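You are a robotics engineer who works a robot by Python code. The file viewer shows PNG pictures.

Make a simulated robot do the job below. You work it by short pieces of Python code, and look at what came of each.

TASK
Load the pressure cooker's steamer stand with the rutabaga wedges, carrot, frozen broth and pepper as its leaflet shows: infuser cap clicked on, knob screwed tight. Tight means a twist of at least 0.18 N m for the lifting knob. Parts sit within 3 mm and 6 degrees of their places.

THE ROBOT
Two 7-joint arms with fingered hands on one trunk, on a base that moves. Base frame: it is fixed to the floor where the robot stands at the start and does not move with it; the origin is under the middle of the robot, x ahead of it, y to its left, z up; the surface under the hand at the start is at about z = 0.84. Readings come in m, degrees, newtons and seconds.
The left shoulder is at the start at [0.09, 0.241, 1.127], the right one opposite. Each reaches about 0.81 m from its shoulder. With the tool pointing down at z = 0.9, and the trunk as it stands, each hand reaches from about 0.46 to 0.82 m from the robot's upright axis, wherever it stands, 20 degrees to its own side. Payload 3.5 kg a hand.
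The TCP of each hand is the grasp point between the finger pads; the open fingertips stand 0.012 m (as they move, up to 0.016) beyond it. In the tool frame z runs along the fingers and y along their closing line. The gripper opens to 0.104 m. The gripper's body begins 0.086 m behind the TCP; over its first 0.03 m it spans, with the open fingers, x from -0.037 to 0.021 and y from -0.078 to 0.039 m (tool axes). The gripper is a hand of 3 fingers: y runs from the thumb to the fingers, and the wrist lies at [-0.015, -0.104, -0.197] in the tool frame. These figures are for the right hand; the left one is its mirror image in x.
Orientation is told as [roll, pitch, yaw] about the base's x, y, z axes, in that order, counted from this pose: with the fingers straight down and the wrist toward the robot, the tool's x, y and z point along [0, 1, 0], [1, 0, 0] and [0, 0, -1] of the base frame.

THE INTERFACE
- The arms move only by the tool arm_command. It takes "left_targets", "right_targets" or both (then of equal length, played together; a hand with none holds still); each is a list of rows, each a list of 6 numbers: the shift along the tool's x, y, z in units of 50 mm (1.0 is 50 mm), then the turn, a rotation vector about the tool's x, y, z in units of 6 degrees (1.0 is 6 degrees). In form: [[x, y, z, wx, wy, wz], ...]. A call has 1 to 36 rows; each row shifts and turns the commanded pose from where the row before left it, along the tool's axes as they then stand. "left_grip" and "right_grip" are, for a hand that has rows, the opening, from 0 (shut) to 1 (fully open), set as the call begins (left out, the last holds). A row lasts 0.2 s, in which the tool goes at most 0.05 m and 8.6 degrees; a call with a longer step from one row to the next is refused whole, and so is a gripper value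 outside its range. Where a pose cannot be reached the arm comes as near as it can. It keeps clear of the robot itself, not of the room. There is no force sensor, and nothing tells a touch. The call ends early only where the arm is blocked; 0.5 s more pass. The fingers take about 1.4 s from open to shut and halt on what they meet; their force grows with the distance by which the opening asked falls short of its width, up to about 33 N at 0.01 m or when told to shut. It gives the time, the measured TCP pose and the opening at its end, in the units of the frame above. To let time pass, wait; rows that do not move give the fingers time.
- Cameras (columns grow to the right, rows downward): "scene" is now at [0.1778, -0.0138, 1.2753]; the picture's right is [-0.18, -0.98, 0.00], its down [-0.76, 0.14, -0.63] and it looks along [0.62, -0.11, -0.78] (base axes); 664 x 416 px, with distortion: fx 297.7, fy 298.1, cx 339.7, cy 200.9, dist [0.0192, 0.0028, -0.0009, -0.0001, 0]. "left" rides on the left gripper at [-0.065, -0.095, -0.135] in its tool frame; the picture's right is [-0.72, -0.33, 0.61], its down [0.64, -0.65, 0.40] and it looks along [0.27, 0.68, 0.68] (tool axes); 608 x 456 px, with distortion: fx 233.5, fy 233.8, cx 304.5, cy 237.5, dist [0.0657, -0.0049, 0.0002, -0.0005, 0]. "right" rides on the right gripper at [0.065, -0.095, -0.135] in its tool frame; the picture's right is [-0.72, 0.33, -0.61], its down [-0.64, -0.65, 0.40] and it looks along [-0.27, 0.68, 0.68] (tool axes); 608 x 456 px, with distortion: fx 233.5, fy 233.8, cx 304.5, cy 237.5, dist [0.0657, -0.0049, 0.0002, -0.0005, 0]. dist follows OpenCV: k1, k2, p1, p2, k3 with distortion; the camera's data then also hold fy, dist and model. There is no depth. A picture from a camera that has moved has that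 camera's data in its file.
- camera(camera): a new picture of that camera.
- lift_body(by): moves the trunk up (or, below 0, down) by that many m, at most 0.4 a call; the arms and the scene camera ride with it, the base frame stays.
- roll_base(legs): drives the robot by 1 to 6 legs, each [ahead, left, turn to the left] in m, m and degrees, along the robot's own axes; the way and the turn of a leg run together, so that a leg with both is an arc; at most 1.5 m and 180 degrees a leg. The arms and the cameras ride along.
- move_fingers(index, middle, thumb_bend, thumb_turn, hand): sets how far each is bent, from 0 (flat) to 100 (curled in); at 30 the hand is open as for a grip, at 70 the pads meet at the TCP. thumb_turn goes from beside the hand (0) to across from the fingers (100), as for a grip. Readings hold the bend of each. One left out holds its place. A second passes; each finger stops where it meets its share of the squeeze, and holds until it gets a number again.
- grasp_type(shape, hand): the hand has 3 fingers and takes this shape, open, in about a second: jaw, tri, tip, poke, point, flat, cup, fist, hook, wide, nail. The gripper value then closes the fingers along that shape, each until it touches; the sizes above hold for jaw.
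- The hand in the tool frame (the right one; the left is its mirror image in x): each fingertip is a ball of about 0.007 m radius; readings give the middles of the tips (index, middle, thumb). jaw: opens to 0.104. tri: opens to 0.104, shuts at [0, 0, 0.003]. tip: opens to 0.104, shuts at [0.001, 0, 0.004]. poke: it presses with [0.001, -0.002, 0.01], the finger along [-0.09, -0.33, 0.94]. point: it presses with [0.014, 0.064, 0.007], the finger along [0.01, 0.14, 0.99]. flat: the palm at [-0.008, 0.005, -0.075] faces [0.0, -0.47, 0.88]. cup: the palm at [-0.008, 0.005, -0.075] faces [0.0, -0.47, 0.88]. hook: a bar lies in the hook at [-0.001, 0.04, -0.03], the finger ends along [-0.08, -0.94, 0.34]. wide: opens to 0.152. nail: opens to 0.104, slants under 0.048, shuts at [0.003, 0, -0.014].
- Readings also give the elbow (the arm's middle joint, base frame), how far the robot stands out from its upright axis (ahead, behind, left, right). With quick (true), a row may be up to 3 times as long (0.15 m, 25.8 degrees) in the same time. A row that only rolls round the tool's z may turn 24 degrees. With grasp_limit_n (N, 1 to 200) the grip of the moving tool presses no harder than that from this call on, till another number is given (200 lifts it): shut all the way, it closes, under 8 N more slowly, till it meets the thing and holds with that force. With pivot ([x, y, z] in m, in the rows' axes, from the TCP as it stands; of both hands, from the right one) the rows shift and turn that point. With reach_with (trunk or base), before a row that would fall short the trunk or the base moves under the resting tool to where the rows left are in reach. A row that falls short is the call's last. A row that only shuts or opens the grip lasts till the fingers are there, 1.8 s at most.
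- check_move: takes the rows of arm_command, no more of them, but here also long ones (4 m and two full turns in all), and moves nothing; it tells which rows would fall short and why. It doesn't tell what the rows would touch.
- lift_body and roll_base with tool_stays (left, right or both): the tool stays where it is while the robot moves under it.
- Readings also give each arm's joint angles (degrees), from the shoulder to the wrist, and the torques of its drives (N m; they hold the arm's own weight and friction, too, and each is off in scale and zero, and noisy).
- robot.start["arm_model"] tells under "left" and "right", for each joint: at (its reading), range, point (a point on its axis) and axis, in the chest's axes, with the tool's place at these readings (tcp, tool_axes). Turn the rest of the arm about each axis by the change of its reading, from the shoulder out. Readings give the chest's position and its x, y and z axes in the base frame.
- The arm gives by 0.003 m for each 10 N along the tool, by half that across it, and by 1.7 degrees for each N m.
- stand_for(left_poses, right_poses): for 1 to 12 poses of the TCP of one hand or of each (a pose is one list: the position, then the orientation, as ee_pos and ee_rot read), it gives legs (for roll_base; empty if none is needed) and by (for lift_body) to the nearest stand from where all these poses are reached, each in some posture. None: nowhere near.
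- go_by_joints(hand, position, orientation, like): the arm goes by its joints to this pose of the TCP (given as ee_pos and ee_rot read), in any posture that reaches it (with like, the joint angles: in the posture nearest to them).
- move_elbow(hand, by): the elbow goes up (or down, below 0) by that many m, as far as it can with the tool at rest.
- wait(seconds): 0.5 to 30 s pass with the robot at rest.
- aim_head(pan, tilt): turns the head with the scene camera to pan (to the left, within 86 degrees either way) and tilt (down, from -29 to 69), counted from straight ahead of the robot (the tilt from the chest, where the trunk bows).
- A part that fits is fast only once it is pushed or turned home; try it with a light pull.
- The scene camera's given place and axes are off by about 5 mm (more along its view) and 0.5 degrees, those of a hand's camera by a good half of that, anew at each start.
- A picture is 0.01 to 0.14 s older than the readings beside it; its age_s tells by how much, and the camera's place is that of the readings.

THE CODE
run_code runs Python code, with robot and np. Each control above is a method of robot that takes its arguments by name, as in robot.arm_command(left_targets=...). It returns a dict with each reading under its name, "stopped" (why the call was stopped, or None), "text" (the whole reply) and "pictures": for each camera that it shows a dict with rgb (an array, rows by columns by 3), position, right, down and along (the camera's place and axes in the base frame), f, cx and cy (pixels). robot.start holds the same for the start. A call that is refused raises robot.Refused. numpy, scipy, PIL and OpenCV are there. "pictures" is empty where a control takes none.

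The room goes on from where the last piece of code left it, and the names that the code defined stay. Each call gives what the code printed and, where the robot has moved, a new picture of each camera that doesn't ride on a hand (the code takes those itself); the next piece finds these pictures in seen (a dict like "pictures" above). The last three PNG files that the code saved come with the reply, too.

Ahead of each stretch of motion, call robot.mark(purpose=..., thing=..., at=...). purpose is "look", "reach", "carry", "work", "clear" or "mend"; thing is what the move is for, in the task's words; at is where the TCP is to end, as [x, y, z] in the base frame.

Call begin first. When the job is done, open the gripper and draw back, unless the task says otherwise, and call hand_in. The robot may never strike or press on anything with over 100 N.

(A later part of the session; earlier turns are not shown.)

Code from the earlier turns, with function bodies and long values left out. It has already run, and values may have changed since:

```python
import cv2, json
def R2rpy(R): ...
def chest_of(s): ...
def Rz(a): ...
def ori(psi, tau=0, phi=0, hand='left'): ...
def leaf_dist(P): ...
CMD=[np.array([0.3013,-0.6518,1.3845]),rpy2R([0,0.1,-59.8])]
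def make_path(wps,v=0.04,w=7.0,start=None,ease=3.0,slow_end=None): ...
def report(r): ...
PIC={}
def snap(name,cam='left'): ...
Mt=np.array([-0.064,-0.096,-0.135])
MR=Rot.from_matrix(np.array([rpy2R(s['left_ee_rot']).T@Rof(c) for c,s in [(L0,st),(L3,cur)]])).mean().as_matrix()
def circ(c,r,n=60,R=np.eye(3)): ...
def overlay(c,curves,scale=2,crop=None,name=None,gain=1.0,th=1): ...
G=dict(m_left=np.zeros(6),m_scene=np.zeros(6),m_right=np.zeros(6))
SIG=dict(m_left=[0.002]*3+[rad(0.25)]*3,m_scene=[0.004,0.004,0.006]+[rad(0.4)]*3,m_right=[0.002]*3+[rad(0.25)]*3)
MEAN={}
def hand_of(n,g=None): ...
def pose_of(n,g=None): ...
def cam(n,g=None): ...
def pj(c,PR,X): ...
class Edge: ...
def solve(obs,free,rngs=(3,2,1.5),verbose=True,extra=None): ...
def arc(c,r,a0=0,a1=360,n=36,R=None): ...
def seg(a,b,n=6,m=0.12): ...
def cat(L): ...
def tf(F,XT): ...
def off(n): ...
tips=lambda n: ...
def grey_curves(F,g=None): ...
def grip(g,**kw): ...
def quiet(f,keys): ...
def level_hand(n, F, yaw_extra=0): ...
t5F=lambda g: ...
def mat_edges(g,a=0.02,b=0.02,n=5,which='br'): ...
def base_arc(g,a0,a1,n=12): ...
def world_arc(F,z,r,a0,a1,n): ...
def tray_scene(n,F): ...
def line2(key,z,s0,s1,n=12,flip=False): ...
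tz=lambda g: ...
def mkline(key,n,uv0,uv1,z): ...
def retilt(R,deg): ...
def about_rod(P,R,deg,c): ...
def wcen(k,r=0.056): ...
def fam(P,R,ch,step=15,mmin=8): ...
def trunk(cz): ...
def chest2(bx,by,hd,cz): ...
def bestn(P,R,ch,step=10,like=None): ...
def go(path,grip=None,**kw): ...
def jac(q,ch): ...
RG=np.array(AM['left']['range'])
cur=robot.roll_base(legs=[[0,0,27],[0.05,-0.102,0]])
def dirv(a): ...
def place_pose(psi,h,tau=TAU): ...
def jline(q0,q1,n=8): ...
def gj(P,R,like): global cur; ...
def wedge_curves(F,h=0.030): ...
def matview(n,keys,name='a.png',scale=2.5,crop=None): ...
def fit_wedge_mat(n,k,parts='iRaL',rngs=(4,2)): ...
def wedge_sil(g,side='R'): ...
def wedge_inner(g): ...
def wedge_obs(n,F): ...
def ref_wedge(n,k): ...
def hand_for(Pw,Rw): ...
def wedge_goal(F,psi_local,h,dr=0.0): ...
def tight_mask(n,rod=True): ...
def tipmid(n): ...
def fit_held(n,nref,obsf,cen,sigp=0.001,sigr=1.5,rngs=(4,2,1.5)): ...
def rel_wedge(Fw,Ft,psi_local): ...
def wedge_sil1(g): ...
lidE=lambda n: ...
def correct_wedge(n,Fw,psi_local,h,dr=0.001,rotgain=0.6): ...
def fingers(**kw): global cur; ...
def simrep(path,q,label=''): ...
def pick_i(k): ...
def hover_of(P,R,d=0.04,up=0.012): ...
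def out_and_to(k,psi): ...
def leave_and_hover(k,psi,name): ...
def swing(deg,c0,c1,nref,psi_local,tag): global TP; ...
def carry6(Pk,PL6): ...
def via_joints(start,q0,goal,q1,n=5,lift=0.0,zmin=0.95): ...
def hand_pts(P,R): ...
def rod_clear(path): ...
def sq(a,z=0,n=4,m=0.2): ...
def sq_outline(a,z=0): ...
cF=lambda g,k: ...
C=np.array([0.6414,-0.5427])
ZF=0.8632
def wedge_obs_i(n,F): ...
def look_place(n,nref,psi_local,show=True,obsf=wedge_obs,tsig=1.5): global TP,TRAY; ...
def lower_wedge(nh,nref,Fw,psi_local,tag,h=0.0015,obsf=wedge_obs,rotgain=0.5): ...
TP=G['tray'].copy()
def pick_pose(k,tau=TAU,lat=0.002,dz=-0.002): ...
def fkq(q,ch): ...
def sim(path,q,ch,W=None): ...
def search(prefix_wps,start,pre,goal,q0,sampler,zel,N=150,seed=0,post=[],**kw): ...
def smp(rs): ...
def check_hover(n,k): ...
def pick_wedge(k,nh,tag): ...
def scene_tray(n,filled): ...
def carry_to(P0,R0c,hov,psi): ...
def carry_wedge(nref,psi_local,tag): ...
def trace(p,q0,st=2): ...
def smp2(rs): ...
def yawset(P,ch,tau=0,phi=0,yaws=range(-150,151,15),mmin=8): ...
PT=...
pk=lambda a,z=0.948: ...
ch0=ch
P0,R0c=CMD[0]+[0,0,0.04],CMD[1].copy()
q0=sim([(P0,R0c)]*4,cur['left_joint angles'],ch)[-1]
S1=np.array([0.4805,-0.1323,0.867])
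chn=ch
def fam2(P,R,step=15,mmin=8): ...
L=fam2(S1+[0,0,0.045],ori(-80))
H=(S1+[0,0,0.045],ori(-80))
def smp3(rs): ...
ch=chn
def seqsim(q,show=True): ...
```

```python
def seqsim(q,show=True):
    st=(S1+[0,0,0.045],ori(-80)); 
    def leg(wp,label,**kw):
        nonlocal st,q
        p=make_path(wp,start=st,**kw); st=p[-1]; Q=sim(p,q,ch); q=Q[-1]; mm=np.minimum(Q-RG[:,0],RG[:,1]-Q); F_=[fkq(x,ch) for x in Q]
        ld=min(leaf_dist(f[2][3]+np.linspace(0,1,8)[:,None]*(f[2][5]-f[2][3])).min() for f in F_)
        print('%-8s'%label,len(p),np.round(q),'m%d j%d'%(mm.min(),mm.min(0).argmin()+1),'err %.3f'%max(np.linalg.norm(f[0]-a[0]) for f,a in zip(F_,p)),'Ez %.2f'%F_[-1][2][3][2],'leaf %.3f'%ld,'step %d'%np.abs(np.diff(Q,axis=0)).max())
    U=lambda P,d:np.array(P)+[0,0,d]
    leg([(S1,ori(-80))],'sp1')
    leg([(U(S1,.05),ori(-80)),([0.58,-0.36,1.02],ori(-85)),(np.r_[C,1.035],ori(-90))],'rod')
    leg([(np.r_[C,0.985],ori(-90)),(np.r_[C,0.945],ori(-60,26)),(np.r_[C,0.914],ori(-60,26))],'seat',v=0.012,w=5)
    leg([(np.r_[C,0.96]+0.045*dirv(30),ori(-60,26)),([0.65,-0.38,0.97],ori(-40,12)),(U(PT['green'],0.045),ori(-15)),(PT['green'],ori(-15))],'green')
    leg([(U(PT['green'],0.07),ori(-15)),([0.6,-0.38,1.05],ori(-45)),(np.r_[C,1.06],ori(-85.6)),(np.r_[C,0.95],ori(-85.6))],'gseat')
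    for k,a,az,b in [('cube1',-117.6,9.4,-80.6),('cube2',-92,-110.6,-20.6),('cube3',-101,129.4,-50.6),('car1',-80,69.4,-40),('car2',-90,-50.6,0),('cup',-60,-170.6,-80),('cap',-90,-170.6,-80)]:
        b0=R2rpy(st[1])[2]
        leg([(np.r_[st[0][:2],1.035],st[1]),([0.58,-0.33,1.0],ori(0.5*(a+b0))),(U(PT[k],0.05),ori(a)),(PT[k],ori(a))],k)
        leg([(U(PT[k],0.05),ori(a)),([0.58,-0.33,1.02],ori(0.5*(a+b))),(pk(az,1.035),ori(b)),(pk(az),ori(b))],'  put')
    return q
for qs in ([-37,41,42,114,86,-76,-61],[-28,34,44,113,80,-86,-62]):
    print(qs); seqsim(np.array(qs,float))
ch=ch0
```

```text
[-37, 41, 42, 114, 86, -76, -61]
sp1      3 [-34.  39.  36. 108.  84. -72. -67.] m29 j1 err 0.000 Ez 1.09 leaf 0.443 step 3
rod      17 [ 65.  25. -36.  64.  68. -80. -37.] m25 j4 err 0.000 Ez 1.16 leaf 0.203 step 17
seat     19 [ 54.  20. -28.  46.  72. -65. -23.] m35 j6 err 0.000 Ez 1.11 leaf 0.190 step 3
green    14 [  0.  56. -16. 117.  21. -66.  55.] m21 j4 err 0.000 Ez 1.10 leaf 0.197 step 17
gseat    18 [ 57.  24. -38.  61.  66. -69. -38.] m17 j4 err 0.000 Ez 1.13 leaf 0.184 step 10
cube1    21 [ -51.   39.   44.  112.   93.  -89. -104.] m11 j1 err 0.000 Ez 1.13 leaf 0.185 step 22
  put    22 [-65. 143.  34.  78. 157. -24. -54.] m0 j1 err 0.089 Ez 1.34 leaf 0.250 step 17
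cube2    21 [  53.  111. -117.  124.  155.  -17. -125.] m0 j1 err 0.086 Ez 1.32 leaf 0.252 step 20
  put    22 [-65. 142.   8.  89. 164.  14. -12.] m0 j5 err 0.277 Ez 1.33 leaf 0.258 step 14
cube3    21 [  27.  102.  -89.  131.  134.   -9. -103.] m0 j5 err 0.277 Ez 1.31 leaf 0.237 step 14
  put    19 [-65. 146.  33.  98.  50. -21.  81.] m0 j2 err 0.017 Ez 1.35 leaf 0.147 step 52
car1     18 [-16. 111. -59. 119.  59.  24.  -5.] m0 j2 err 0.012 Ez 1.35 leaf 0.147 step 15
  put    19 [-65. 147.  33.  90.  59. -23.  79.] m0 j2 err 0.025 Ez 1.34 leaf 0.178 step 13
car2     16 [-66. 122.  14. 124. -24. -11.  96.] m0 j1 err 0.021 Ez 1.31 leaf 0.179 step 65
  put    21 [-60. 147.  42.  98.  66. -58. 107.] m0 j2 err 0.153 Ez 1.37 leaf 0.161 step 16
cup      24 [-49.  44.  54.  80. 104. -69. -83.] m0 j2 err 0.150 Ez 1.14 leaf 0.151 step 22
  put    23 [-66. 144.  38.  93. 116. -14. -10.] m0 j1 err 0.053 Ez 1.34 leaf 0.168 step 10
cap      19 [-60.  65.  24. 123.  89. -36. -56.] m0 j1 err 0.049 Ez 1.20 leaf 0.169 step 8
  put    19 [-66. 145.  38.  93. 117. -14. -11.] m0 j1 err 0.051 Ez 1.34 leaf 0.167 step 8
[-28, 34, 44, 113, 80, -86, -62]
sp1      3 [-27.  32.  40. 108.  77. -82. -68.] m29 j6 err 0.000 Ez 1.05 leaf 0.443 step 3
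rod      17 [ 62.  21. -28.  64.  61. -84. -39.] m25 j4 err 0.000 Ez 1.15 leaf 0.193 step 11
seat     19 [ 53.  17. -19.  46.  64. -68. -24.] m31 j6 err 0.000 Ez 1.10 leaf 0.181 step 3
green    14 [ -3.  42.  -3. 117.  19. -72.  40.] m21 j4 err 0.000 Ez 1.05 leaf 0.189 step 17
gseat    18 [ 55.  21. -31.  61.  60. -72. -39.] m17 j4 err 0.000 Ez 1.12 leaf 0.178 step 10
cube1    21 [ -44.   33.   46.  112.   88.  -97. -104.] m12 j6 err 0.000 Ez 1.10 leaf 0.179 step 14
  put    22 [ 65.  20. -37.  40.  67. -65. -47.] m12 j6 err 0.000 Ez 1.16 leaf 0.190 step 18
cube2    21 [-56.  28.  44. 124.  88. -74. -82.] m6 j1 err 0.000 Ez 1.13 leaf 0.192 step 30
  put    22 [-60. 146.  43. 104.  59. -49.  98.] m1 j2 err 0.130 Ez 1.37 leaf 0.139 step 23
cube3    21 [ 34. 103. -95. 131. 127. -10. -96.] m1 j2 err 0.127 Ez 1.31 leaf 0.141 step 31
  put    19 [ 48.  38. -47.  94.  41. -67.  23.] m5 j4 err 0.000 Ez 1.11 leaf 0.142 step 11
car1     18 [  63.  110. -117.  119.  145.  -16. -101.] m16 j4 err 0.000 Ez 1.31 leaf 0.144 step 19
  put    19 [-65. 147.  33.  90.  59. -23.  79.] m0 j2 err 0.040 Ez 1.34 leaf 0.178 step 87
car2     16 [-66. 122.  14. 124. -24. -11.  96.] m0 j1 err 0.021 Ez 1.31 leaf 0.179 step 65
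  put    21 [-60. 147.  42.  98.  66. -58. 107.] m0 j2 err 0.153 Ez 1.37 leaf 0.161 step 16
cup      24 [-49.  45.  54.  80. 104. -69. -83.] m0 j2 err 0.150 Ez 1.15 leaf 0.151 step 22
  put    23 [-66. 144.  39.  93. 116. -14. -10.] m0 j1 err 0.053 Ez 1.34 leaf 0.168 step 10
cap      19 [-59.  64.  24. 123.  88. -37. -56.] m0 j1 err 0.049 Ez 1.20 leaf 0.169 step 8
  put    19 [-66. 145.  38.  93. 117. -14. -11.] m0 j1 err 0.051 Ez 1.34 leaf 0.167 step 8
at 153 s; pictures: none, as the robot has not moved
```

```python
import time
def ori_of(R):
    r=R2rpy(R); return np.array([r[2],-r[0],-r[1]])
def evalp(p,q0):
    Q=sim(p,q0,ch); F_=[fkq(x,ch) for x in Q]; mm=np.minimum(Q-RG[:,0],RG[:,1]-Q).min()
    err=max(np.linalg.norm(f[0]-a[0]) for f,a in zip(F_,p)); stp=np.abs(np.diff(np.vstack([q0,Q]),axis=0)).max()
    ld=leaf_dist(np.vstack([f[2][3]+np.linspace(0,1,6)[:,None]*(f[2][5]-f[2][3]) for f in F_[::2]])).min()
    return Q,mm,err,stp,ld,F_[-1][2][3]
def optpath(start,q0,pre,post,zel,zmid=None,tilt=25,N=160,seed=0,verbose=True,ext=None,**kw):
    # two free way points between pre[-1] (or start) and post[0]; cost: time, wiggle, joint margin, end posture
    A=pre[-1] if pre else start; B=post[0]; oa,ob=ori_of(A[1]),ori_of(B[1]); rs=np.random.RandomState(seed)
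    sc=np.array([0.05,0.04,12,tilt*0.4,tilt*0.3]*2)
    def build(x):
        w=[]
        for i,t in enumerate((1/3,2/3)):
            d=x[5*i:5*i+5]*sc[:5]; P=np.array(A[0])*(1-t)+np.array(B[0])*t+[d[0],d[1],0]; o=oa*(1-t)+ob*t+d[2:]
            if zmid is not None: P[2]=zmid[i]
            w.append((P,ori(*o)))
        return make_path(pre+w+post,start=start,**kw)
    def cost(x):
        p=build(x); pe=p+(make_path(ext,start=p[-1],v=0.03) if ext else []); Q,mm,err,stp,ld,E=evalp(pe,q0)
        L=sum(np.linalg.norm(p[i+1][0]-p[i][0]) for i in range(len(p)-1))
        xx=x.reshape(2,5)
        c=0.5*len(p)+L*20+0.25*(x**2).sum()+0.3*((xx[0]-xx[1])**2).sum()+max(0,14-mm)*1.0+max(0,E[2]-zel)*250+max(0,stp-15)*0.8+err*1500+max(0,0.11-ld)*300+max(0,max(a[0][0] for a in p)-0.76)*300
        return c,p,Q[len(p)-1],mm,stp,ld,E
    bx=np.zeros(10); b=cost(bx); s=1.0
    for i in range(N):
        z=rs.randn(10)*0.7+np.tile(rs.randn(5),2)*0.7; x=bx+s*z*(rs.rand(10)<0.7) if i>=N//5 else z*1.1
        c=cost(x)
        if c[0]<b[0]: b=c; bx=x; s=min(1.2,s*1.15)
        elif i>=N//5: s=max(0.15,s*0.965)
    if verbose: print('cost %.1f rows %d'%(b[0],len(b[1])),np.round(b[2]),'m%d step %d leaf %.3f Ez %.3f'%(b[3],b[4],b[5],b[6][2]),np.round(bx*sc*np.tile([100,100,1,1,1],2)).astype(int))
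    return b[1],b[2]
ch=chn; t0=time.time()
pA,q1=optpath((P0,R0c),q0,[(P0+dirv(75)*0.04+[0,0,0.02],R0c)],[(S1+[0,0,0.045],ori(-80))],1.06,zmid=(0.96,0.95),N=250,v=0.042,ease=2.5); print(time.time()-t0)
ch=ch0
```

```text
cost 44.4 rows 24 [-40.  43.  42. 114.  88. -73. -61.] m21 step 10 leaf 0.100 Ez 1.113 [  2   2  16   3 -24   2   5   7  16 -19]
9.737991333007812
at 153 s; pictures: none, as the robot has not moved
```

```python
U=lambda P,d:np.array(P)+[0,0,d]
def chain(q,st,items,N=70):
    for k,a,az,b in items:
        print(k,end=' '); p,q=optpath(st,q,[(np.r_[st[0][:2],1.025],st[1])],[(U(PT[k],0.05),ori(a)),(np.array(PT[k]),ori(a))],1.06,zmid=(1.02,0.97),N=N); st=p[-1]
        print('  put',end=' '); p,q=optpath(st,q,[(U(PT[k],0.05),ori(a))],[(pk(az,1.025),ori(b)),(pk(az),ori(b))],1.12,zmid=(0.97,1.02),N=N); st=p[-1]
for cz in (1.278,1.295):
    ch=chest2(0.0259,-0.369,-33.2,cz); st=(np.r_[C,0.95],ori(-85.6)); q=sim([st]*4,[55,21,-31,61,60,-72,-39],ch)[-1]; print(cz)
    chain(q,st,[('cube1',-117.6,9.4,-80.6),('cube2',-92,-110.6,-20.6),('cube3',-101,129.4,-50.6)])
ch=ch0
```

```text
1.278
cube1 cost 35.7 rows 21 [ -45.   34.   45.  112.   89.  -96. -104.] m13 step 13 leaf 0.180 Ez 1.106 [ 2  1 -6  3  2  1  1 -2  1  0]
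  put cost 32.2 rows 21 [ 64.  18. -29.  40.  60. -68. -48.] m13 step 14 leaf 0.185 Ez 1.150 [ 0 -2  6 -3 -3 -1 -2  7 -3 -1]
cube2 cost 35.5 rows 21 [-47.  20.  47. 124.  83. -85. -82.] m12 step 13 leaf 0.187 Ez 1.090 [ 6  2 -9 14 -4  2  1 -1 19  2]
  put cost 41.2 rows 22 [ 53.  12. -43.  73.  12. -80.  49.] m12 step 12 leaf 0.068 Ez 1.096 [ 8  1 -8 14 -6  4 -3 -1 12 -5]
cube3 cost 59.0 rows 23 [-45.  25.  35. 131.  77. -82. -76.] m5 step 11 leaf 0.068 Ez 1.085 [  6  -2   7  26  -8   3   1 -10  32   7]
  put cost 29.0 rows 18 [ 37.  25. -26.  94.  31. -76.   9.] m5 step 10 leaf 0.142 Ez 1.058 [ 3  2 -3  4 -3  1  0 -3 -3  0]
1.295
cube1 cost 40.9 rows 21 [ -45.   35.   42.  109.   88.  -93. -105.] m16 step 12 leaf 0.176 Ez 1.121 [ 3  3  2  7  2 -1  4 -2  6  9]
  put cost 37.9 rows 21 [ 65.  15. -27.  32.  60. -65. -53.] m16 step 14 leaf 0.179 Ez 1.174 [ 0  0  3 -4  0  0  0  1 -4  0]
cube2 cost 37.0 rows 21 [-48.  21.  44. 121.  82. -82. -84.] m15 step 11 leaf 0.181 Ez 1.105 [-1  2 -2 13 -2 -1  2 -3 19  4]
  put cost 41.3 rows 21 [ 50.   8. -37.  69.   6. -77.  44.] m15 step 11 leaf 0.059 Ez 1.102 [ 6  2 -8  8 -4  1 -1  0 10 -3]
cube3 cost 57.0 rows 22 [-41.  22.  34. 127.  74. -85. -79.] m8 step 13 leaf 0.060 Ez 1.082 [  5   2   4   9 -19   3   2  -8  29  -6]
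  put cost 26.4 rows 18 [ 33.  19. -19.  91.  26. -77.   2.] m8 step 9 leaf 0.136 Ez 1.058 [ 3  2 -3  4 -3  1  0 -3 -3  0]
at 153 s; pictures: none, as the robot has not moved
```

```python
ch=chn
def chain(q,st,items,N=50):
    for k,a,az,b,t in items:
        print(k,end=' '); p,q=optpath(st,q,[(np.r_[st[0][:2],1.025],st[1])],[(U(PT[k],0.05),ori(a,t)),(np.array(PT[k]),ori(a,t))],1.07,zmid=(1.02,0.97),N=N); st=p[-1]
        print('  put',end=' '); p,q=optpath(st,q,[(U(PT[k],0.05),ori(a,t))],[(pk(az,1.025),ori(b,t)),(pk(az),ori(b,t))],1.13,zmid=(0.97,1.02),N=N); st=p[-1]
    return q,st
q=sim(make_path([(S1,ori(-80))],start=pA[-1],v=0.02),q1,ch)[-1]
p,q=optpath((S1,ori(-80)),q,[(U(S1,0.05),ori(-80))],[(np.r_[C,1.035],ori(-90))],1.15,zmid=(0.97,1.02),N=50)
p=make_path([(np.r_[C,0.985],ori(-90)),(np.r_[C,0.945],ori(-60,26)),(np.r_[C,0.914],ori(-60,26))],start=p[-1],v=0.012,w=5); q=simrep(p,q,'seat')
p,q=optpath(p[-1],q,[(np.r_[C,0.96]+0.045*dirv(30),ori(-60,26))],[(U(PT['green'],0.045),ori(-75)),(np.array(PT['green']),ori(-75))],1.07,zmid=(0.97,0.96),N=50)
p,q=optpath(p[-1],q,[(U(PT['green'],0.07),ori(-75))],[(np.r_[C,1.06],ori(-85.6)),(np.r_[C,0.95],ori(-85.6))],1.12,zmid=(1.02,1.06),N=50,tilt=0)
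q,st=chain(q,p[-1],[('cube1',-27.6,69.4,-20.6,20),('cube2',-92,189.4,-80.6,0),('cube3',-101,-50.6,-50.6,22),('car1',-75,9.4,-60,0),('car2',-95,129.4,-90,0),('cup',-60,-110.6,-60,0),('cap',-80,-110.6,-60,0)])
ch=ch0
```

```text
cost 20.7 rows 16 [ 64.  24. -34.  64.  67. -80. -37.] m26 step 14 leaf 0.204 Ez 1.157 [ 2  0 -1 -3  5 -1  2  0 -5  0]
seat 19 rows end [ 54.  20. -27.  46.  70. -65. -23.] margin 34 (j6) err 0.000 arm-leaflet 0.189 hand-leaflet 0.154 elbow zmin 1.11 elbow r 0.43 min|j6| 65
cost 22.2 rows 14 [  3.  54.  -4.  98.  76. -59. -39.] m32 step 12 leaf 0.195 Ez 1.098 [-2  2 -4  7  2 -2  0 -5  9  1]
cost 17.5 rows 16 [ 56.  23. -35.  61.  63. -70. -39.] m30 step 11 leaf 0.184 Ez 1.121 [0 0 0 0 0 0 0 0 0 0]
cube1 cost 33.5 rows 22 [-48.   8.  58. 118.  83. -70. -37.] m14 step 13 leaf 0.184 Ez 1.083 [  6  -6 -12  18   0   5   4  -9  16  -8]
  put cost 25.6 rows 20 [ 38.  30. -25.  87.  33. -66.  41.] m14 step 10 leaf 0.185 Ez 1.070 [ -2  -2 -20  13  -7  -3  -2  -8  15  -4]
cube2 cost 34.4 rows 24 [-46.  19.  48. 124.  82. -87. -83.] m13 step 11 leaf 0.185 Ez 1.083 [  1  -2 -14  28  -8   0   3 -11  28  -1]
  put cost 24.8 rows 20 [ 47.  23. -32.  80.  53. -73. -22.] m12 step 10 leaf 0.147 Ez 1.084 [ 4  3 -7  4 -1  0  2 -4  5  0]
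cube3 cost 26.5 rows 19 [-34.  38.  26. 117.  87. -92. -61.] m18 step 11 leaf 0.147 Ez 1.081 [-5  2  5 12 -5 -3  6  8 15  0]
  put cost 24.5 rows 20 [ 61.  13. -23.  40.  55. -62. -13.] m18 step 11 leaf 0.164 Ez 1.136 [ 0  0  0 -4  1  0  0 -1 -2  0]
car1 cost 24.9 rows 20 [-40.  23.  46. 121.  78. -79. -65.] m16 step 12 leaf 0.164 Ez 1.070 [ -2   0 -20   7  -1   0   1 -18   4  -2]
  put cost 22.6 rows 20 [ 55.  19. -26.  58.  43. -66. -17.] m14 step 11 leaf 0.176 Ez 1.114 [ 0  0  0  1 -1  0  0  4  2 -2]
car2 cost 17.3 rows 16 [-10.  47.  -5. 122.  66. -66. -39.] m14 step 11 leaf 0.176 Ez 1.068 [0 0 0 0 0 0 0 0 0 0]
  put cost 14.1 rows 13 [ 46.  27. -27.  77.  62. -77. -39.] m14 step 11 leaf 0.194 Ez 1.089 [0 0 0 0 0 0 0 0 0 0]
cup cost 27.8 rows 21 [-31.  36.  63.  80.  84. -87. -82.] m21 step 10 leaf 0.195 Ez 1.082 [ 1  1 -6  2  2  1  1 -8  7  0]
  put cost 27.8 rows 24 [ 51.  14. -32.  70.  35. -69.  -2.] m22 step 10 leaf 0.114 Ez 1.092 [0 0 0 0 0 0 0 0 0 0]
cap cost 27.9 rows 19 [-39.  29.  30. 126.  70. -70. -55.] m9 step 11 leaf 0.114 Ez 1.071 [ 6  1  3 15 -4  5 -1  3 12 -1]
  put cost 26.3 rows 19 [ 51.  14. -31.  70.  34. -69.  -3.] m9 step 11 leaf 0.112 Ez 1.091 [ 2  1 -1  2  3  0  2  5  2 -3]
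at 153 s; pictures: none, as the robot has not moved
```

```python
robot.mark(purpose='clear',thing='rutabaga wedge',at=list(map(float,CMD[0]+[0,0,0.04])))
fingers(index=44,middle=44); snap('fr')
z0=cur['chest position'][2]
cur=robot.lift_body(by=0.04); CMD[0]=CMD[0]+[0,0,0.04]; report(cur); ch=chest_of(cur); print(ch[0],chn[0])
snap('h0'); snap('h0s','scene')
overlay(cam('fr'),tips('fr'),5,(230,200,480,420),'b.png',gain=1.2)
overlay(cam('h0'),grey_curves((np.r_[C,ZF],Rz(TP[3])))+tips('h0'),4,(220,220,520,456),'a.png',gain=1.2)
```

```text
t 154.0 stopped None pos [ 0.6855 -0.505   0.8911] dP(mm) [-1.9 -0.  -0.8] dR [-0.01 -0.03 -0.16] gap 0.0618 bend [44.0, 44.0, 48.0, 100.0]
   q [48.0, 16.6, -39.8, 76.6, -4.4, -92.1, 108.8] elbow [0.4181, -0.2596, 1.0331] chest z 1.2381 tq [12.06, 0.51, 4.32, 3.4, -0.67, 0.19, 0.09]
[[-0.0063, 0.0403, 0.0045], [0.0095, 0.0405, 0.0039], [-0.0002, -0.0364, 0.0028]]
t 155.1 stopped None pos [ 0.6873 -0.5047  0.9317] dP(mm) [-0.1  0.3 -0.2] dR [ 0.01  0.11 -0.16] gap 0.061 bend [44.0, 44.0, 48.0, 100.0]
   q [40.1, -0.1, -13.1, 73.4, -28.0, -85.2, 90.0] elbow [0.3579, -0.3059, 1.0483] chest z 1.2782 tq [12.47, -0.78, 0.85, 4.92, -0.52, 0.32, 0.02]
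[ 0.0481 -0.3855  1.2782] [ 0.0482 -0.3836  1.278 ]
at 155 s; pictures: scene, b.png, a.png
```

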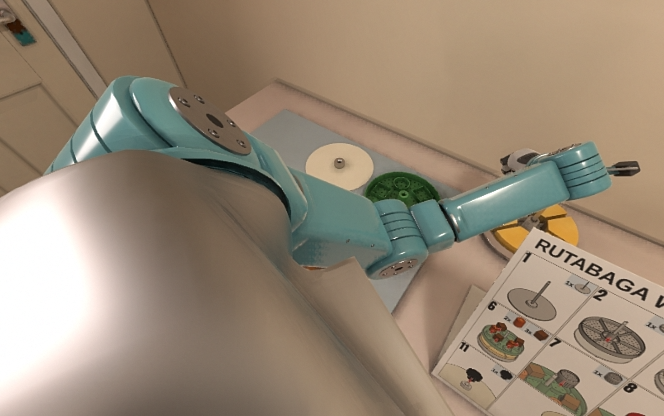

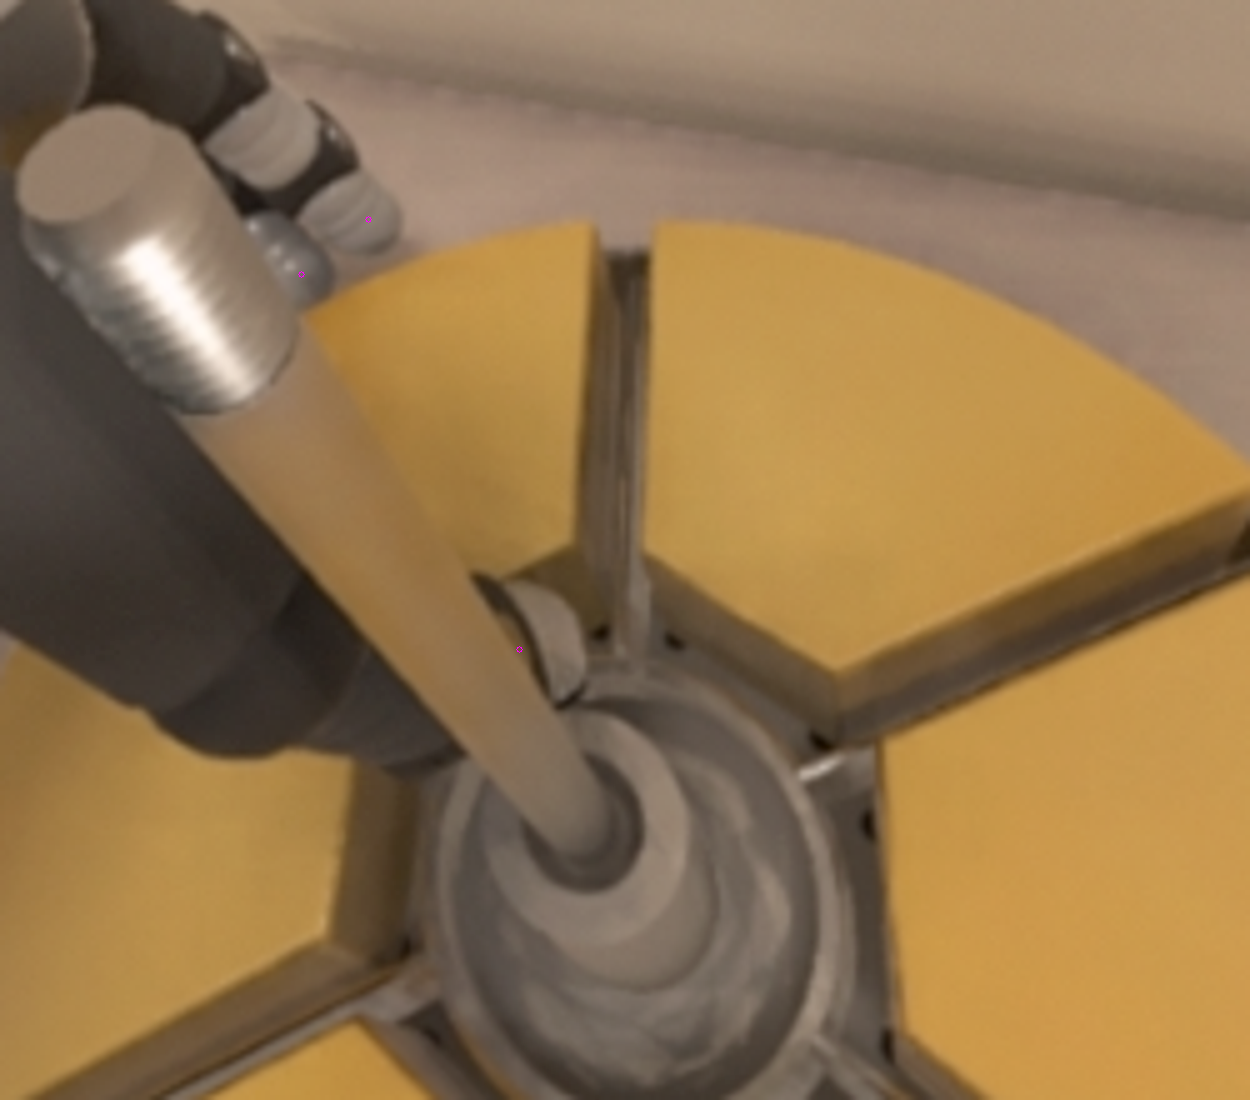

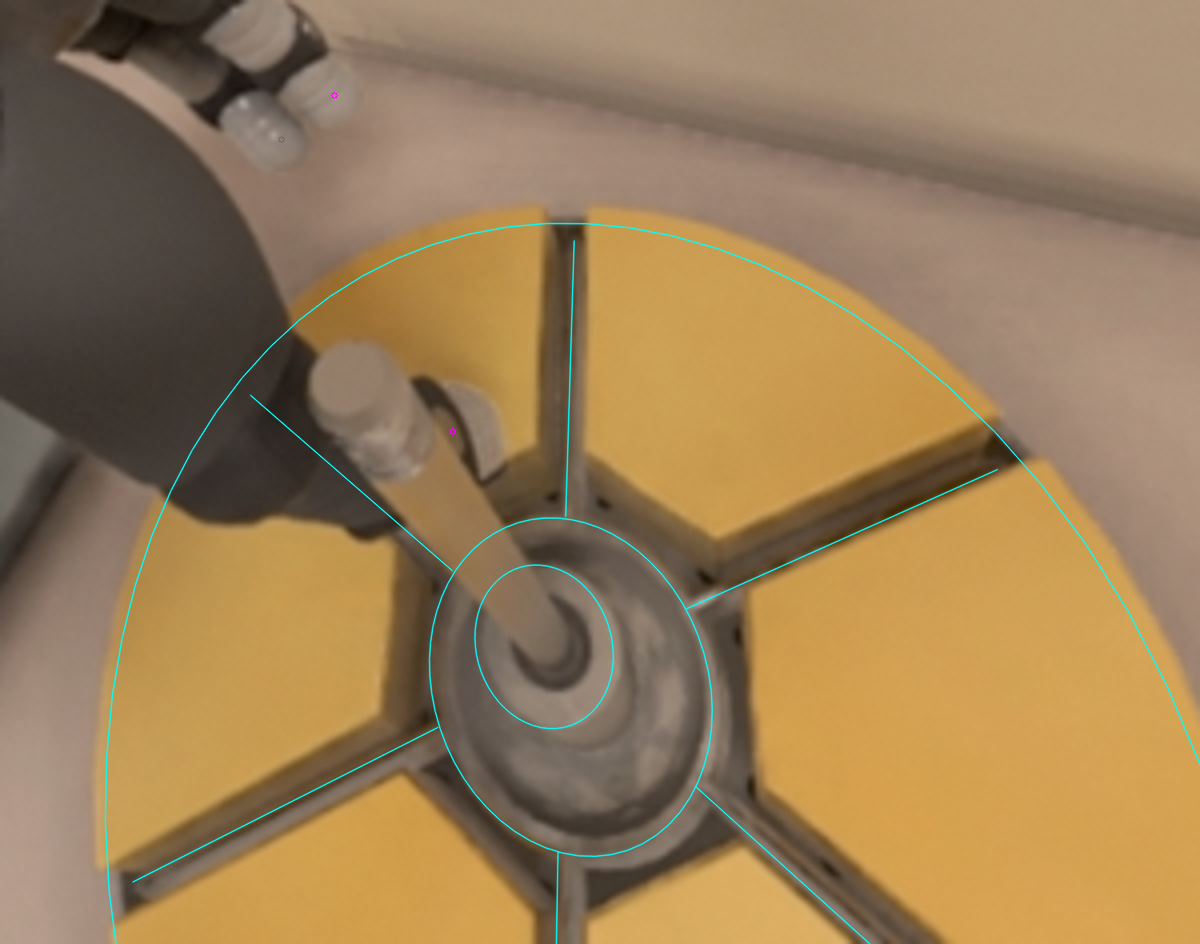

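```python
P0,R0c=CMD[0].copy(),CMD[1].copy(); q0=np.array(cur['left_joint angles'])
S1=np.r_[G['sp1'][:2],0.866]; H=(S1+[0,0,0.04],ori(-80))
p=make_path([(P0+dirv(75)*0.045+[0,0,0.02],R0c),([0.64,-0.31,0.96],ori(-10,17)),([0.54,-0.18,0.945],ori(-55,6)),H],v=0.042,ease=2.5)
qe=simrep(p,q0,'to sp1'); Q=sim(p,q0,ch)
print([round(float(leaf_dist(f[2][3]+np.linspace(0,1,12)[:,None]*(f[2][5]-f[2][3])).min()),3) for f in [fkq(x,ch) for x in np.vstack([q0,Q[:10]])]]); print(rod_clear(p[:8]))
assert qe[1]<50
robot.mark(purpose='reach',thing='first spacer',at=list(map(float,S1)))
go(p,grip=0.40); snap('s0'); snap('s0s','scene'); print(cur['left_fingertips']); matview('s0',[])
```

```text
to sp1 22 rows end [-35.  40.  42. 113.  85. -78. -62.] margin 23 (j2) err 0.000 arm-leaflet 0.075 hand-leaflet 0.169 elbow zmin 1.02 elbow r 0.33 min|j6| 71
[0.071, 0.076, 0.088, 0.113, 0.141, 0.164, 0.184, 0.205, 0.226, 0.247, 0.27]
[0.006 0.027 0.064 0.1   0.125 0.148 0.17  0.192]
t 159.8 stopped None pos [ 0.4812 -0.1324  0.9066] dP(mm) [0.6 0.  0.6] dR [ 0.2   0.03 -0.  ] gap 0.0415 bend [54.0, 54.0, 54.0, 100.0]
   q [-39.0, 43.3, 41.1, 112.4, 87.8, -72.4, -62.0] elbow [0.2117, 0.0603, 1.1127] chest z 1.2795 tq [-0.44, 6.89, 5.6, 2.75, 0.56, 0.12, 0.08]
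[[-0.0069, 0.0281, 0.0041], [0.0107, 0.0266, 0.0042], [0.0, -0.0281, 0.0045]]
at 160 s; pictures: scene, a.png
```

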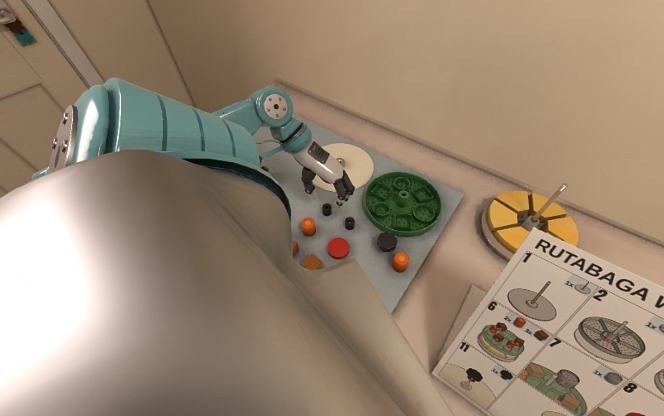

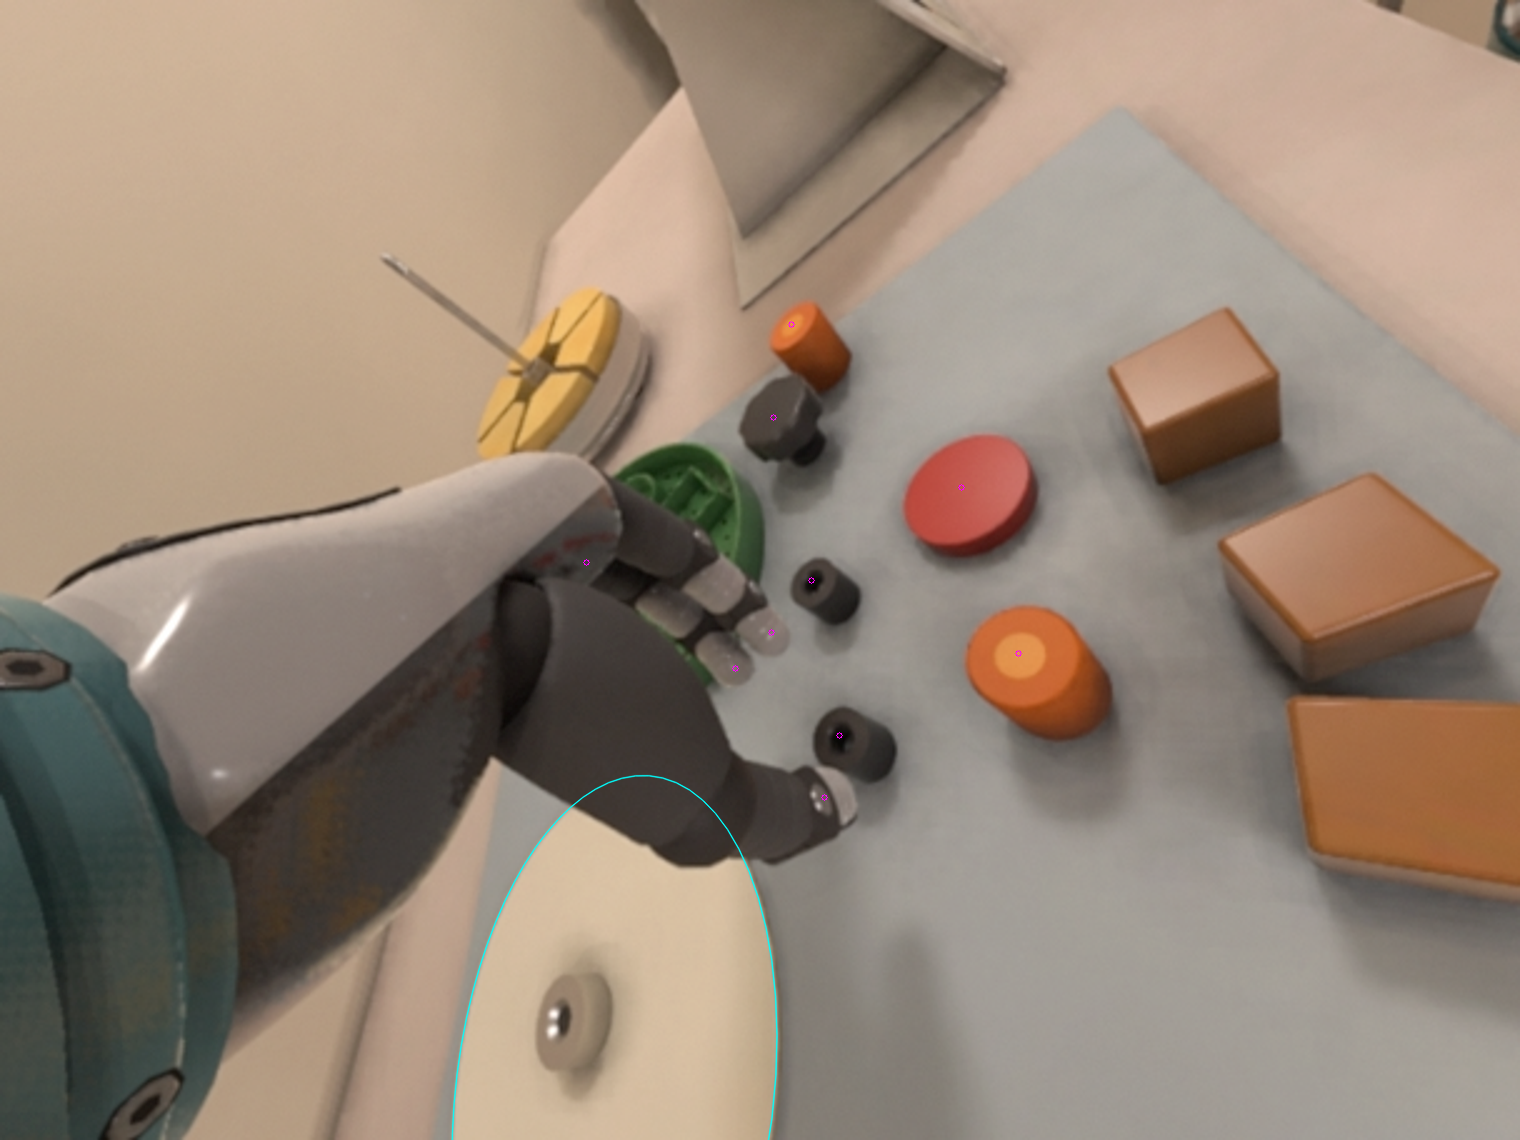

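```python
def cyl_parts(n,Ff,rf,hf,parts=('far','side','bot'),N=14):
    # silhouette of a cylinder with top centre F[0], axis F[1][:,2], as seen in picture n
    cp=pose_of(n)[0]; P,R=Ff(G); d=R.T@(cp-P); a=np.degrees(np.arctan2(d[1],d[0])); b=np.degrees(np.arccos(min(0.99,rf(G)/np.hypot(d[0],d[1]))))
    def f(g):
        r=rf(g); h=hf(g); L=[]
        if 'far' in parts: L.append(arc([0,0,0],r,a+b+8,a+360-b-8,N))
        if 'near' in parts: L.append(arc([0,0,0],r,a-b+15,a+b-15,N*2//3))
        if 'side' in parts:
            p1=r*dirv(a+b); p2=r*dirv(a-b); L+=[seg(p1-[0,0,h],p1,5,0.2),seg(p2,p2-[0,0,h],5,0.2)]
        if 'bot' in parts: L.append(arc([0,0,-h],r,a-b+12,a+b-12,N*2//3))
        return tf(Ff(g),cat(L))
    return f
def cyl_curves(F,r,h,k=0): return [(circ(F[0],r,40,F[1]),k),(circ(F[0]-h*F[1][:,2],r,40,F[1]),2)]
I3=np.eye(3)
G['spd']=np.array([0.011,0.020]); G['card']=np.array([0.0148,0.034]); SIG['spd']=[0.002,0.002]; MEAN['spd']=G['spd'].copy(); SIG['card']=[0.002,0.002]; MEAN['card']=G['card'].copy()
for n in ['s0','e0','f0','d2','b2']: tight_mask(n,rod=False)
obs=[]
for n in ['s0','e0','d2','b2','s0s']:
    for k,dk in (('sp1','spd'),('sp2','spd'),('car1','card'),('car2','card')):
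        if k=='car2' and n not in('s0','s0s'): continue
        obs.append(Edge(n,cyl_parts(n,lambda g,k=k:(g[k],I3),lambda g,dk=dk:g[dk][0],lambda g,dk=dk:g[dk][1]),name=k,minstr=4,sig=0.4))
old={k:G[k].copy() for k in ['sp1','sp2','car1','car2']}
solve(obs,['sp1','sp2','car1','car2','spd','card','d_s0','d_s0s','d_e0','d_d2','d_b2'],rngs=(3,2,1.5))
print({k:np.round((G[k]-old[k])*1000,1) for k in old})
cv=[]
for k,dk in (('sp1','spd'),('sp2','spd'),('car1','card'),('car2','card')): cv+=cyl_curves((G[k],I3),*G[dk])
overlay(cam('s0'),cv+tips('s0'),7,(280,200,460,340),'a.png',gain=1.5)
overlay(cam('s0s'),cv+tips('s0')+[(np.array([hand_of('s0')[0]+[0,0,z] for z in (0,0.06)]),4)],9,(270,120,400,240),'b.png',gain=1.3)
```

```text
s0/sp1:26,0.17 s0/sp2:33,0.10 s0/car1:33,0.19 s0/car2:31,0.55 e0/sp1:33,0.11 e0/sp2:30,0.36 e0/car1:33,0.24 d2/sp1:33,0.08 d2/sp2:33,0.10 d2/car1:33,0.19 b2/sp1:33,0.11 b2/sp2:33,0.10 b2/car1:33,0.17 s0s/sp1:33,0.08 s0s/sp2:33,0.06 s0s/car1:33,0.15 s0s/car2:33,0.27
sp1 [ 0.481  -0.1319  0.8721] +- [0.0004 0.0005 0.0005]
sp2 [ 0.4721 -0.1963  0.8719] +- [0.0004 0.0006 0.0005]
car1 [ 0.4167 -0.1229  0.885 ] +- [0.0003 0.0005 0.0005]
car2 [ 0.4327 -0.3322  0.884 ] +- [0.0004 0.0007 0.0005]
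spd [0.0106 0.0199] +- [0.     0.0001]
card [0.0147 0.0319] +- [0.0001 0.0002]
d_s0 [ 0.1 -0.3  0.1] [-0.01 -0.01  0.03] +- [0.3 0.4 0.3] [0.06 0.06 0.05]
d_s0s [-0.1  0.4  0.6] [ 0.04 -0.01  0.01] +- [0.8 0.8 0.9] [0.07 0.07 0.07]
d_e0 [ 0.2 -0.2  0.1] [-0.01 -0.02 -0.01] +- [0.3 0.4 0.4] [0.05 0.06 0.05]
d_d2 [-0.2  0.1 -0.6] [ 0.05  0.02 -0.01] +- [0.3 0.4 0.4] [0.05 0.06 0.05]
d_b2 [-0.1  0.5  0.5] [0.01 0.01 0.  ] +- [0.4 0.4 0.4] [0.06 0.06 0.05]
{'sp1': array([ 0.4,  0.5, -0.3]), 'sp2': array([-0. ,  0.6,  0.4]), 'car1': array([ 0. ,  0.4, -0.6]), 'car2': array([ 0.3, -0.4, -1.7])}
at 160 s; pictures: a.png, b.png
```

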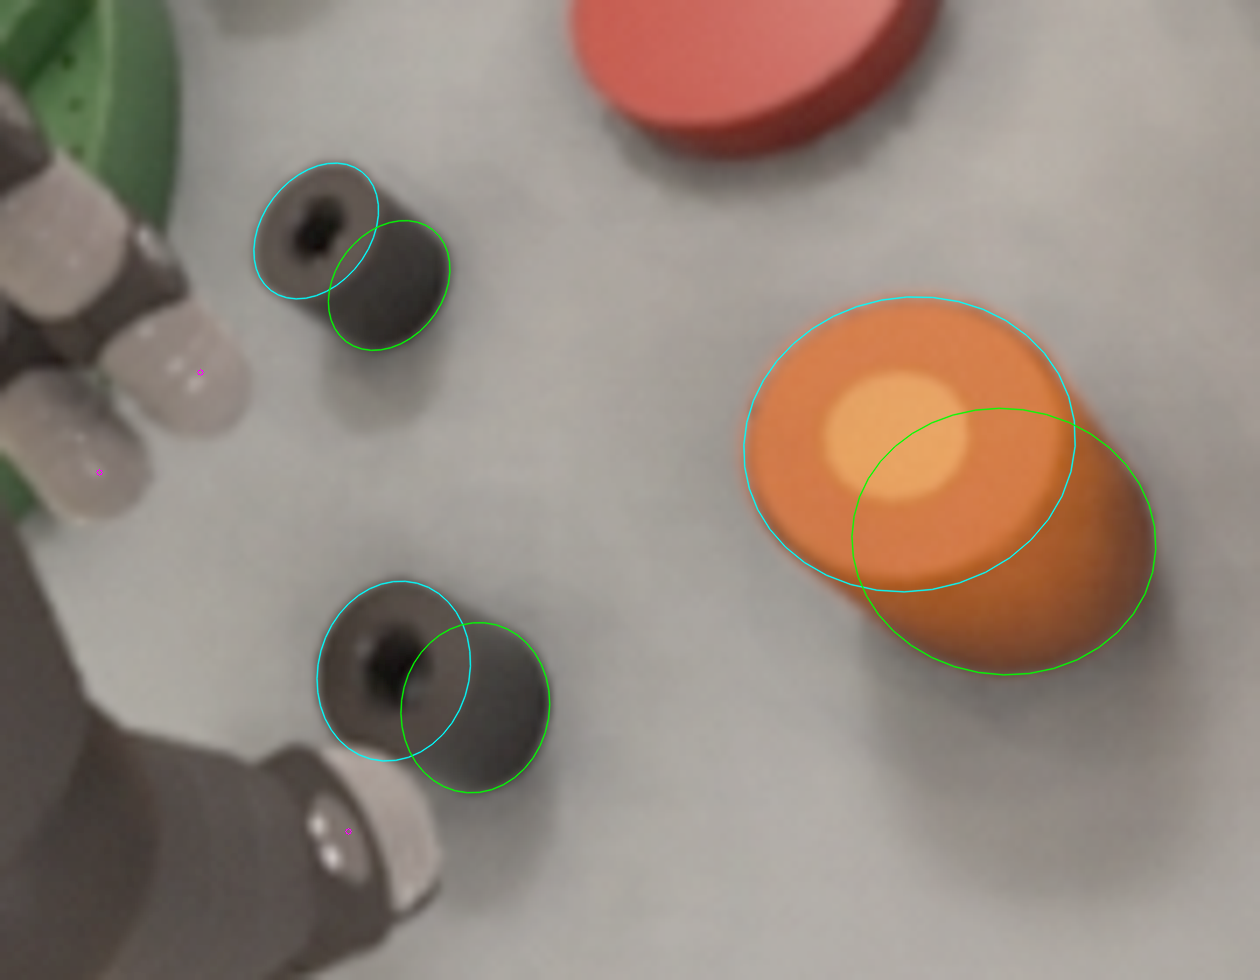

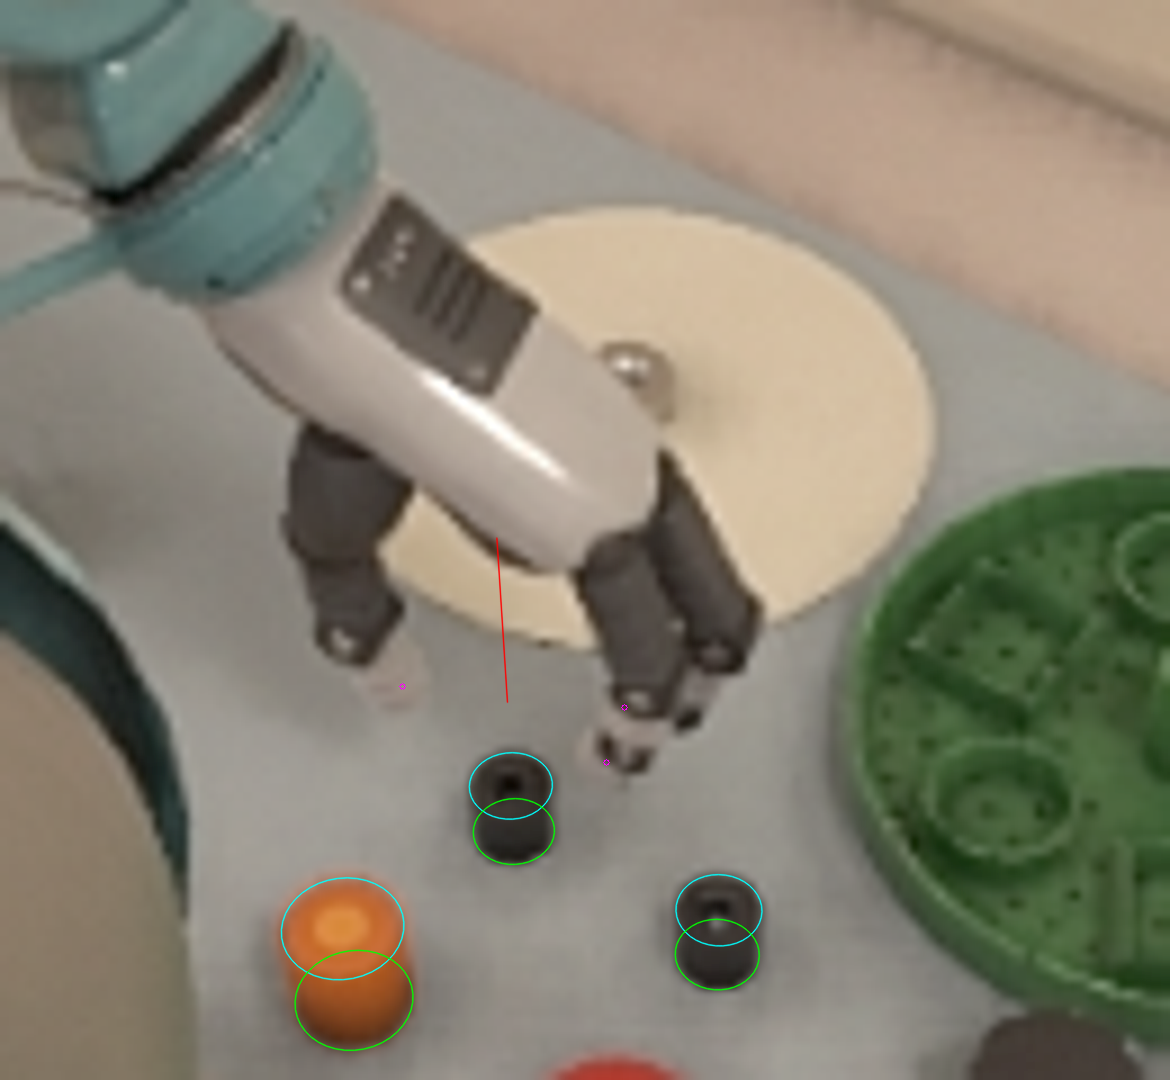

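```python
def cyl_obs(n,Ff,dk,parts=('far','side','bot'),minstr=4,**kw): return [Edge(n,cyl_parts(n,Ff,lambda g:g[dk][0],lambda g:g[dk][1],parts),name=dk,minstr=minstr,sig=0.4,**kw)]
def grip_mask(n,rod=False):
    tight_mask(n,rod); c=PIC[n]; t=pj(c,(Mt,MR),np.array(c['state']['left_fingertips']))
    cv2.circle(c['mask'],tuple(int(round(x)) for x in t[2]),15,0,-1)
def round_pose(k,psi,depth): 
    R=ori(psi); return G[k]-[0,0,depth]-R@[0.002,0.001,0],R
def refit_xy(n,k,dk,parts=('far','side','bot'),rngs=(5,2.5,1.5),**kw):
    old=G[k].copy(); SIG[k]=[0.005,0.005,0.0002]; MEAN[k]=old.copy()
    o=cyl_obs(n,lambda g:(g[k],I3),dk,parts,**kw); solve(o,[k],rngs=rngs,verbose=False); r_=o[0].res(G,pose_of(n))*0.4; SIG.pop(k)
    rms=np.sqrt(np.mean(r_**2)); print(k,'shift mm',np.round((G[k]-old)*1000,1),'n',len(r_),'rms %.2f'%rms); return len(r_),rms
Pp,Rp=round_pose('sp1',-80,0.004); dP,dR=off('s0'); print(dP)
robot.mark(purpose='reach',thing='first spacer',at=list(map(float,Pp)))
go(make_path([(Pp+0.4*dP,Rp)],v=0.018)); snap('sp'); grip_mask('sp')
nn,rms=refit_xy('sp','sp1','spd'); e=round_pose('sp1',-80,0.004)[0]-hand_of('sp')[0]; print('grasp offset',np.round(e*1000,1))
overlay(cam('sp'),cyl_curves((G['sp1'],I3),*G['spd'])+tips('sp'),8,(250,220,380,360),'a.png',gain=1.5)
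assert nn>15 and rms<0.6 and np.linalg.norm(e)<0.0025
grip(0,grasp_limit_n=6); snap('sg'); snap('sgs','scene'); grip_mask('sg'); print(cur['left_fingertips'])
refit_xy('sg','sp1','spd'); Ph,Rh=hand_of('sg'); print('in hand',Rh.T@(G['sp1']-Ph))
overlay(cam('sg'),cyl_curves((G['sp1'],I3),*G['spd'])+tips('sg'),8,(250,220,380,360),'b.png',gain=1.5)
```

```text
[-0.0003  0.0002 -0.0006]
t 161.1 stopped None pos [ 0.4782 -0.1299  0.8683] dP(mm) [-0.6  1.3  0.5] dR [0.18 0.13 0.  ] gap 0.0415 bend [54.0, 54.0, 54.0, 100.0]
   q [-37.0, 41.4, 35.8, 107.8, 85.8, -69.2, -66.6] elbow [0.2069, 0.0512, 1.0986] chest z 1.2795 tq [-0.2, 6.18, 5.5, 2.73, 0.6, 0.21, 0.1]
sp1 shift mm [0.2 0.2 0.1] n 24 rms 0.40
grasp offset [ 0.8 -0.1 -0.3]
t 162.8 stopped None pos [ 0.4782 -0.1301  0.8685] dP(mm) [-0.6  1.1  0.7] dR [0.18 0.13 0.1 ] gap 0.0138 bend [65.0, 64.0, 64.0, 100.0]
   q [-37.1, 41.4, 35.8, 107.8, 85.8, -69.2, -66.6] elbow [0.2069, 0.0512, 1.0986] chest z 1.2795 tq [-0.68, 6.46, 5.69, 2.41, 0.46, 0.06, 0.09]
[[-0.006, 0.0132, 0.004], [0.0111, 0.0148, 0.0035], [-0.0004, -0.0157, 0.0032]]
sp1 shift mm [-0.5  1.2  0. ] n 17 rms 0.40
in hand [ 0.0025 -0.     -0.0037]
at 163 s; pictures: scene, a.png, b.png
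```

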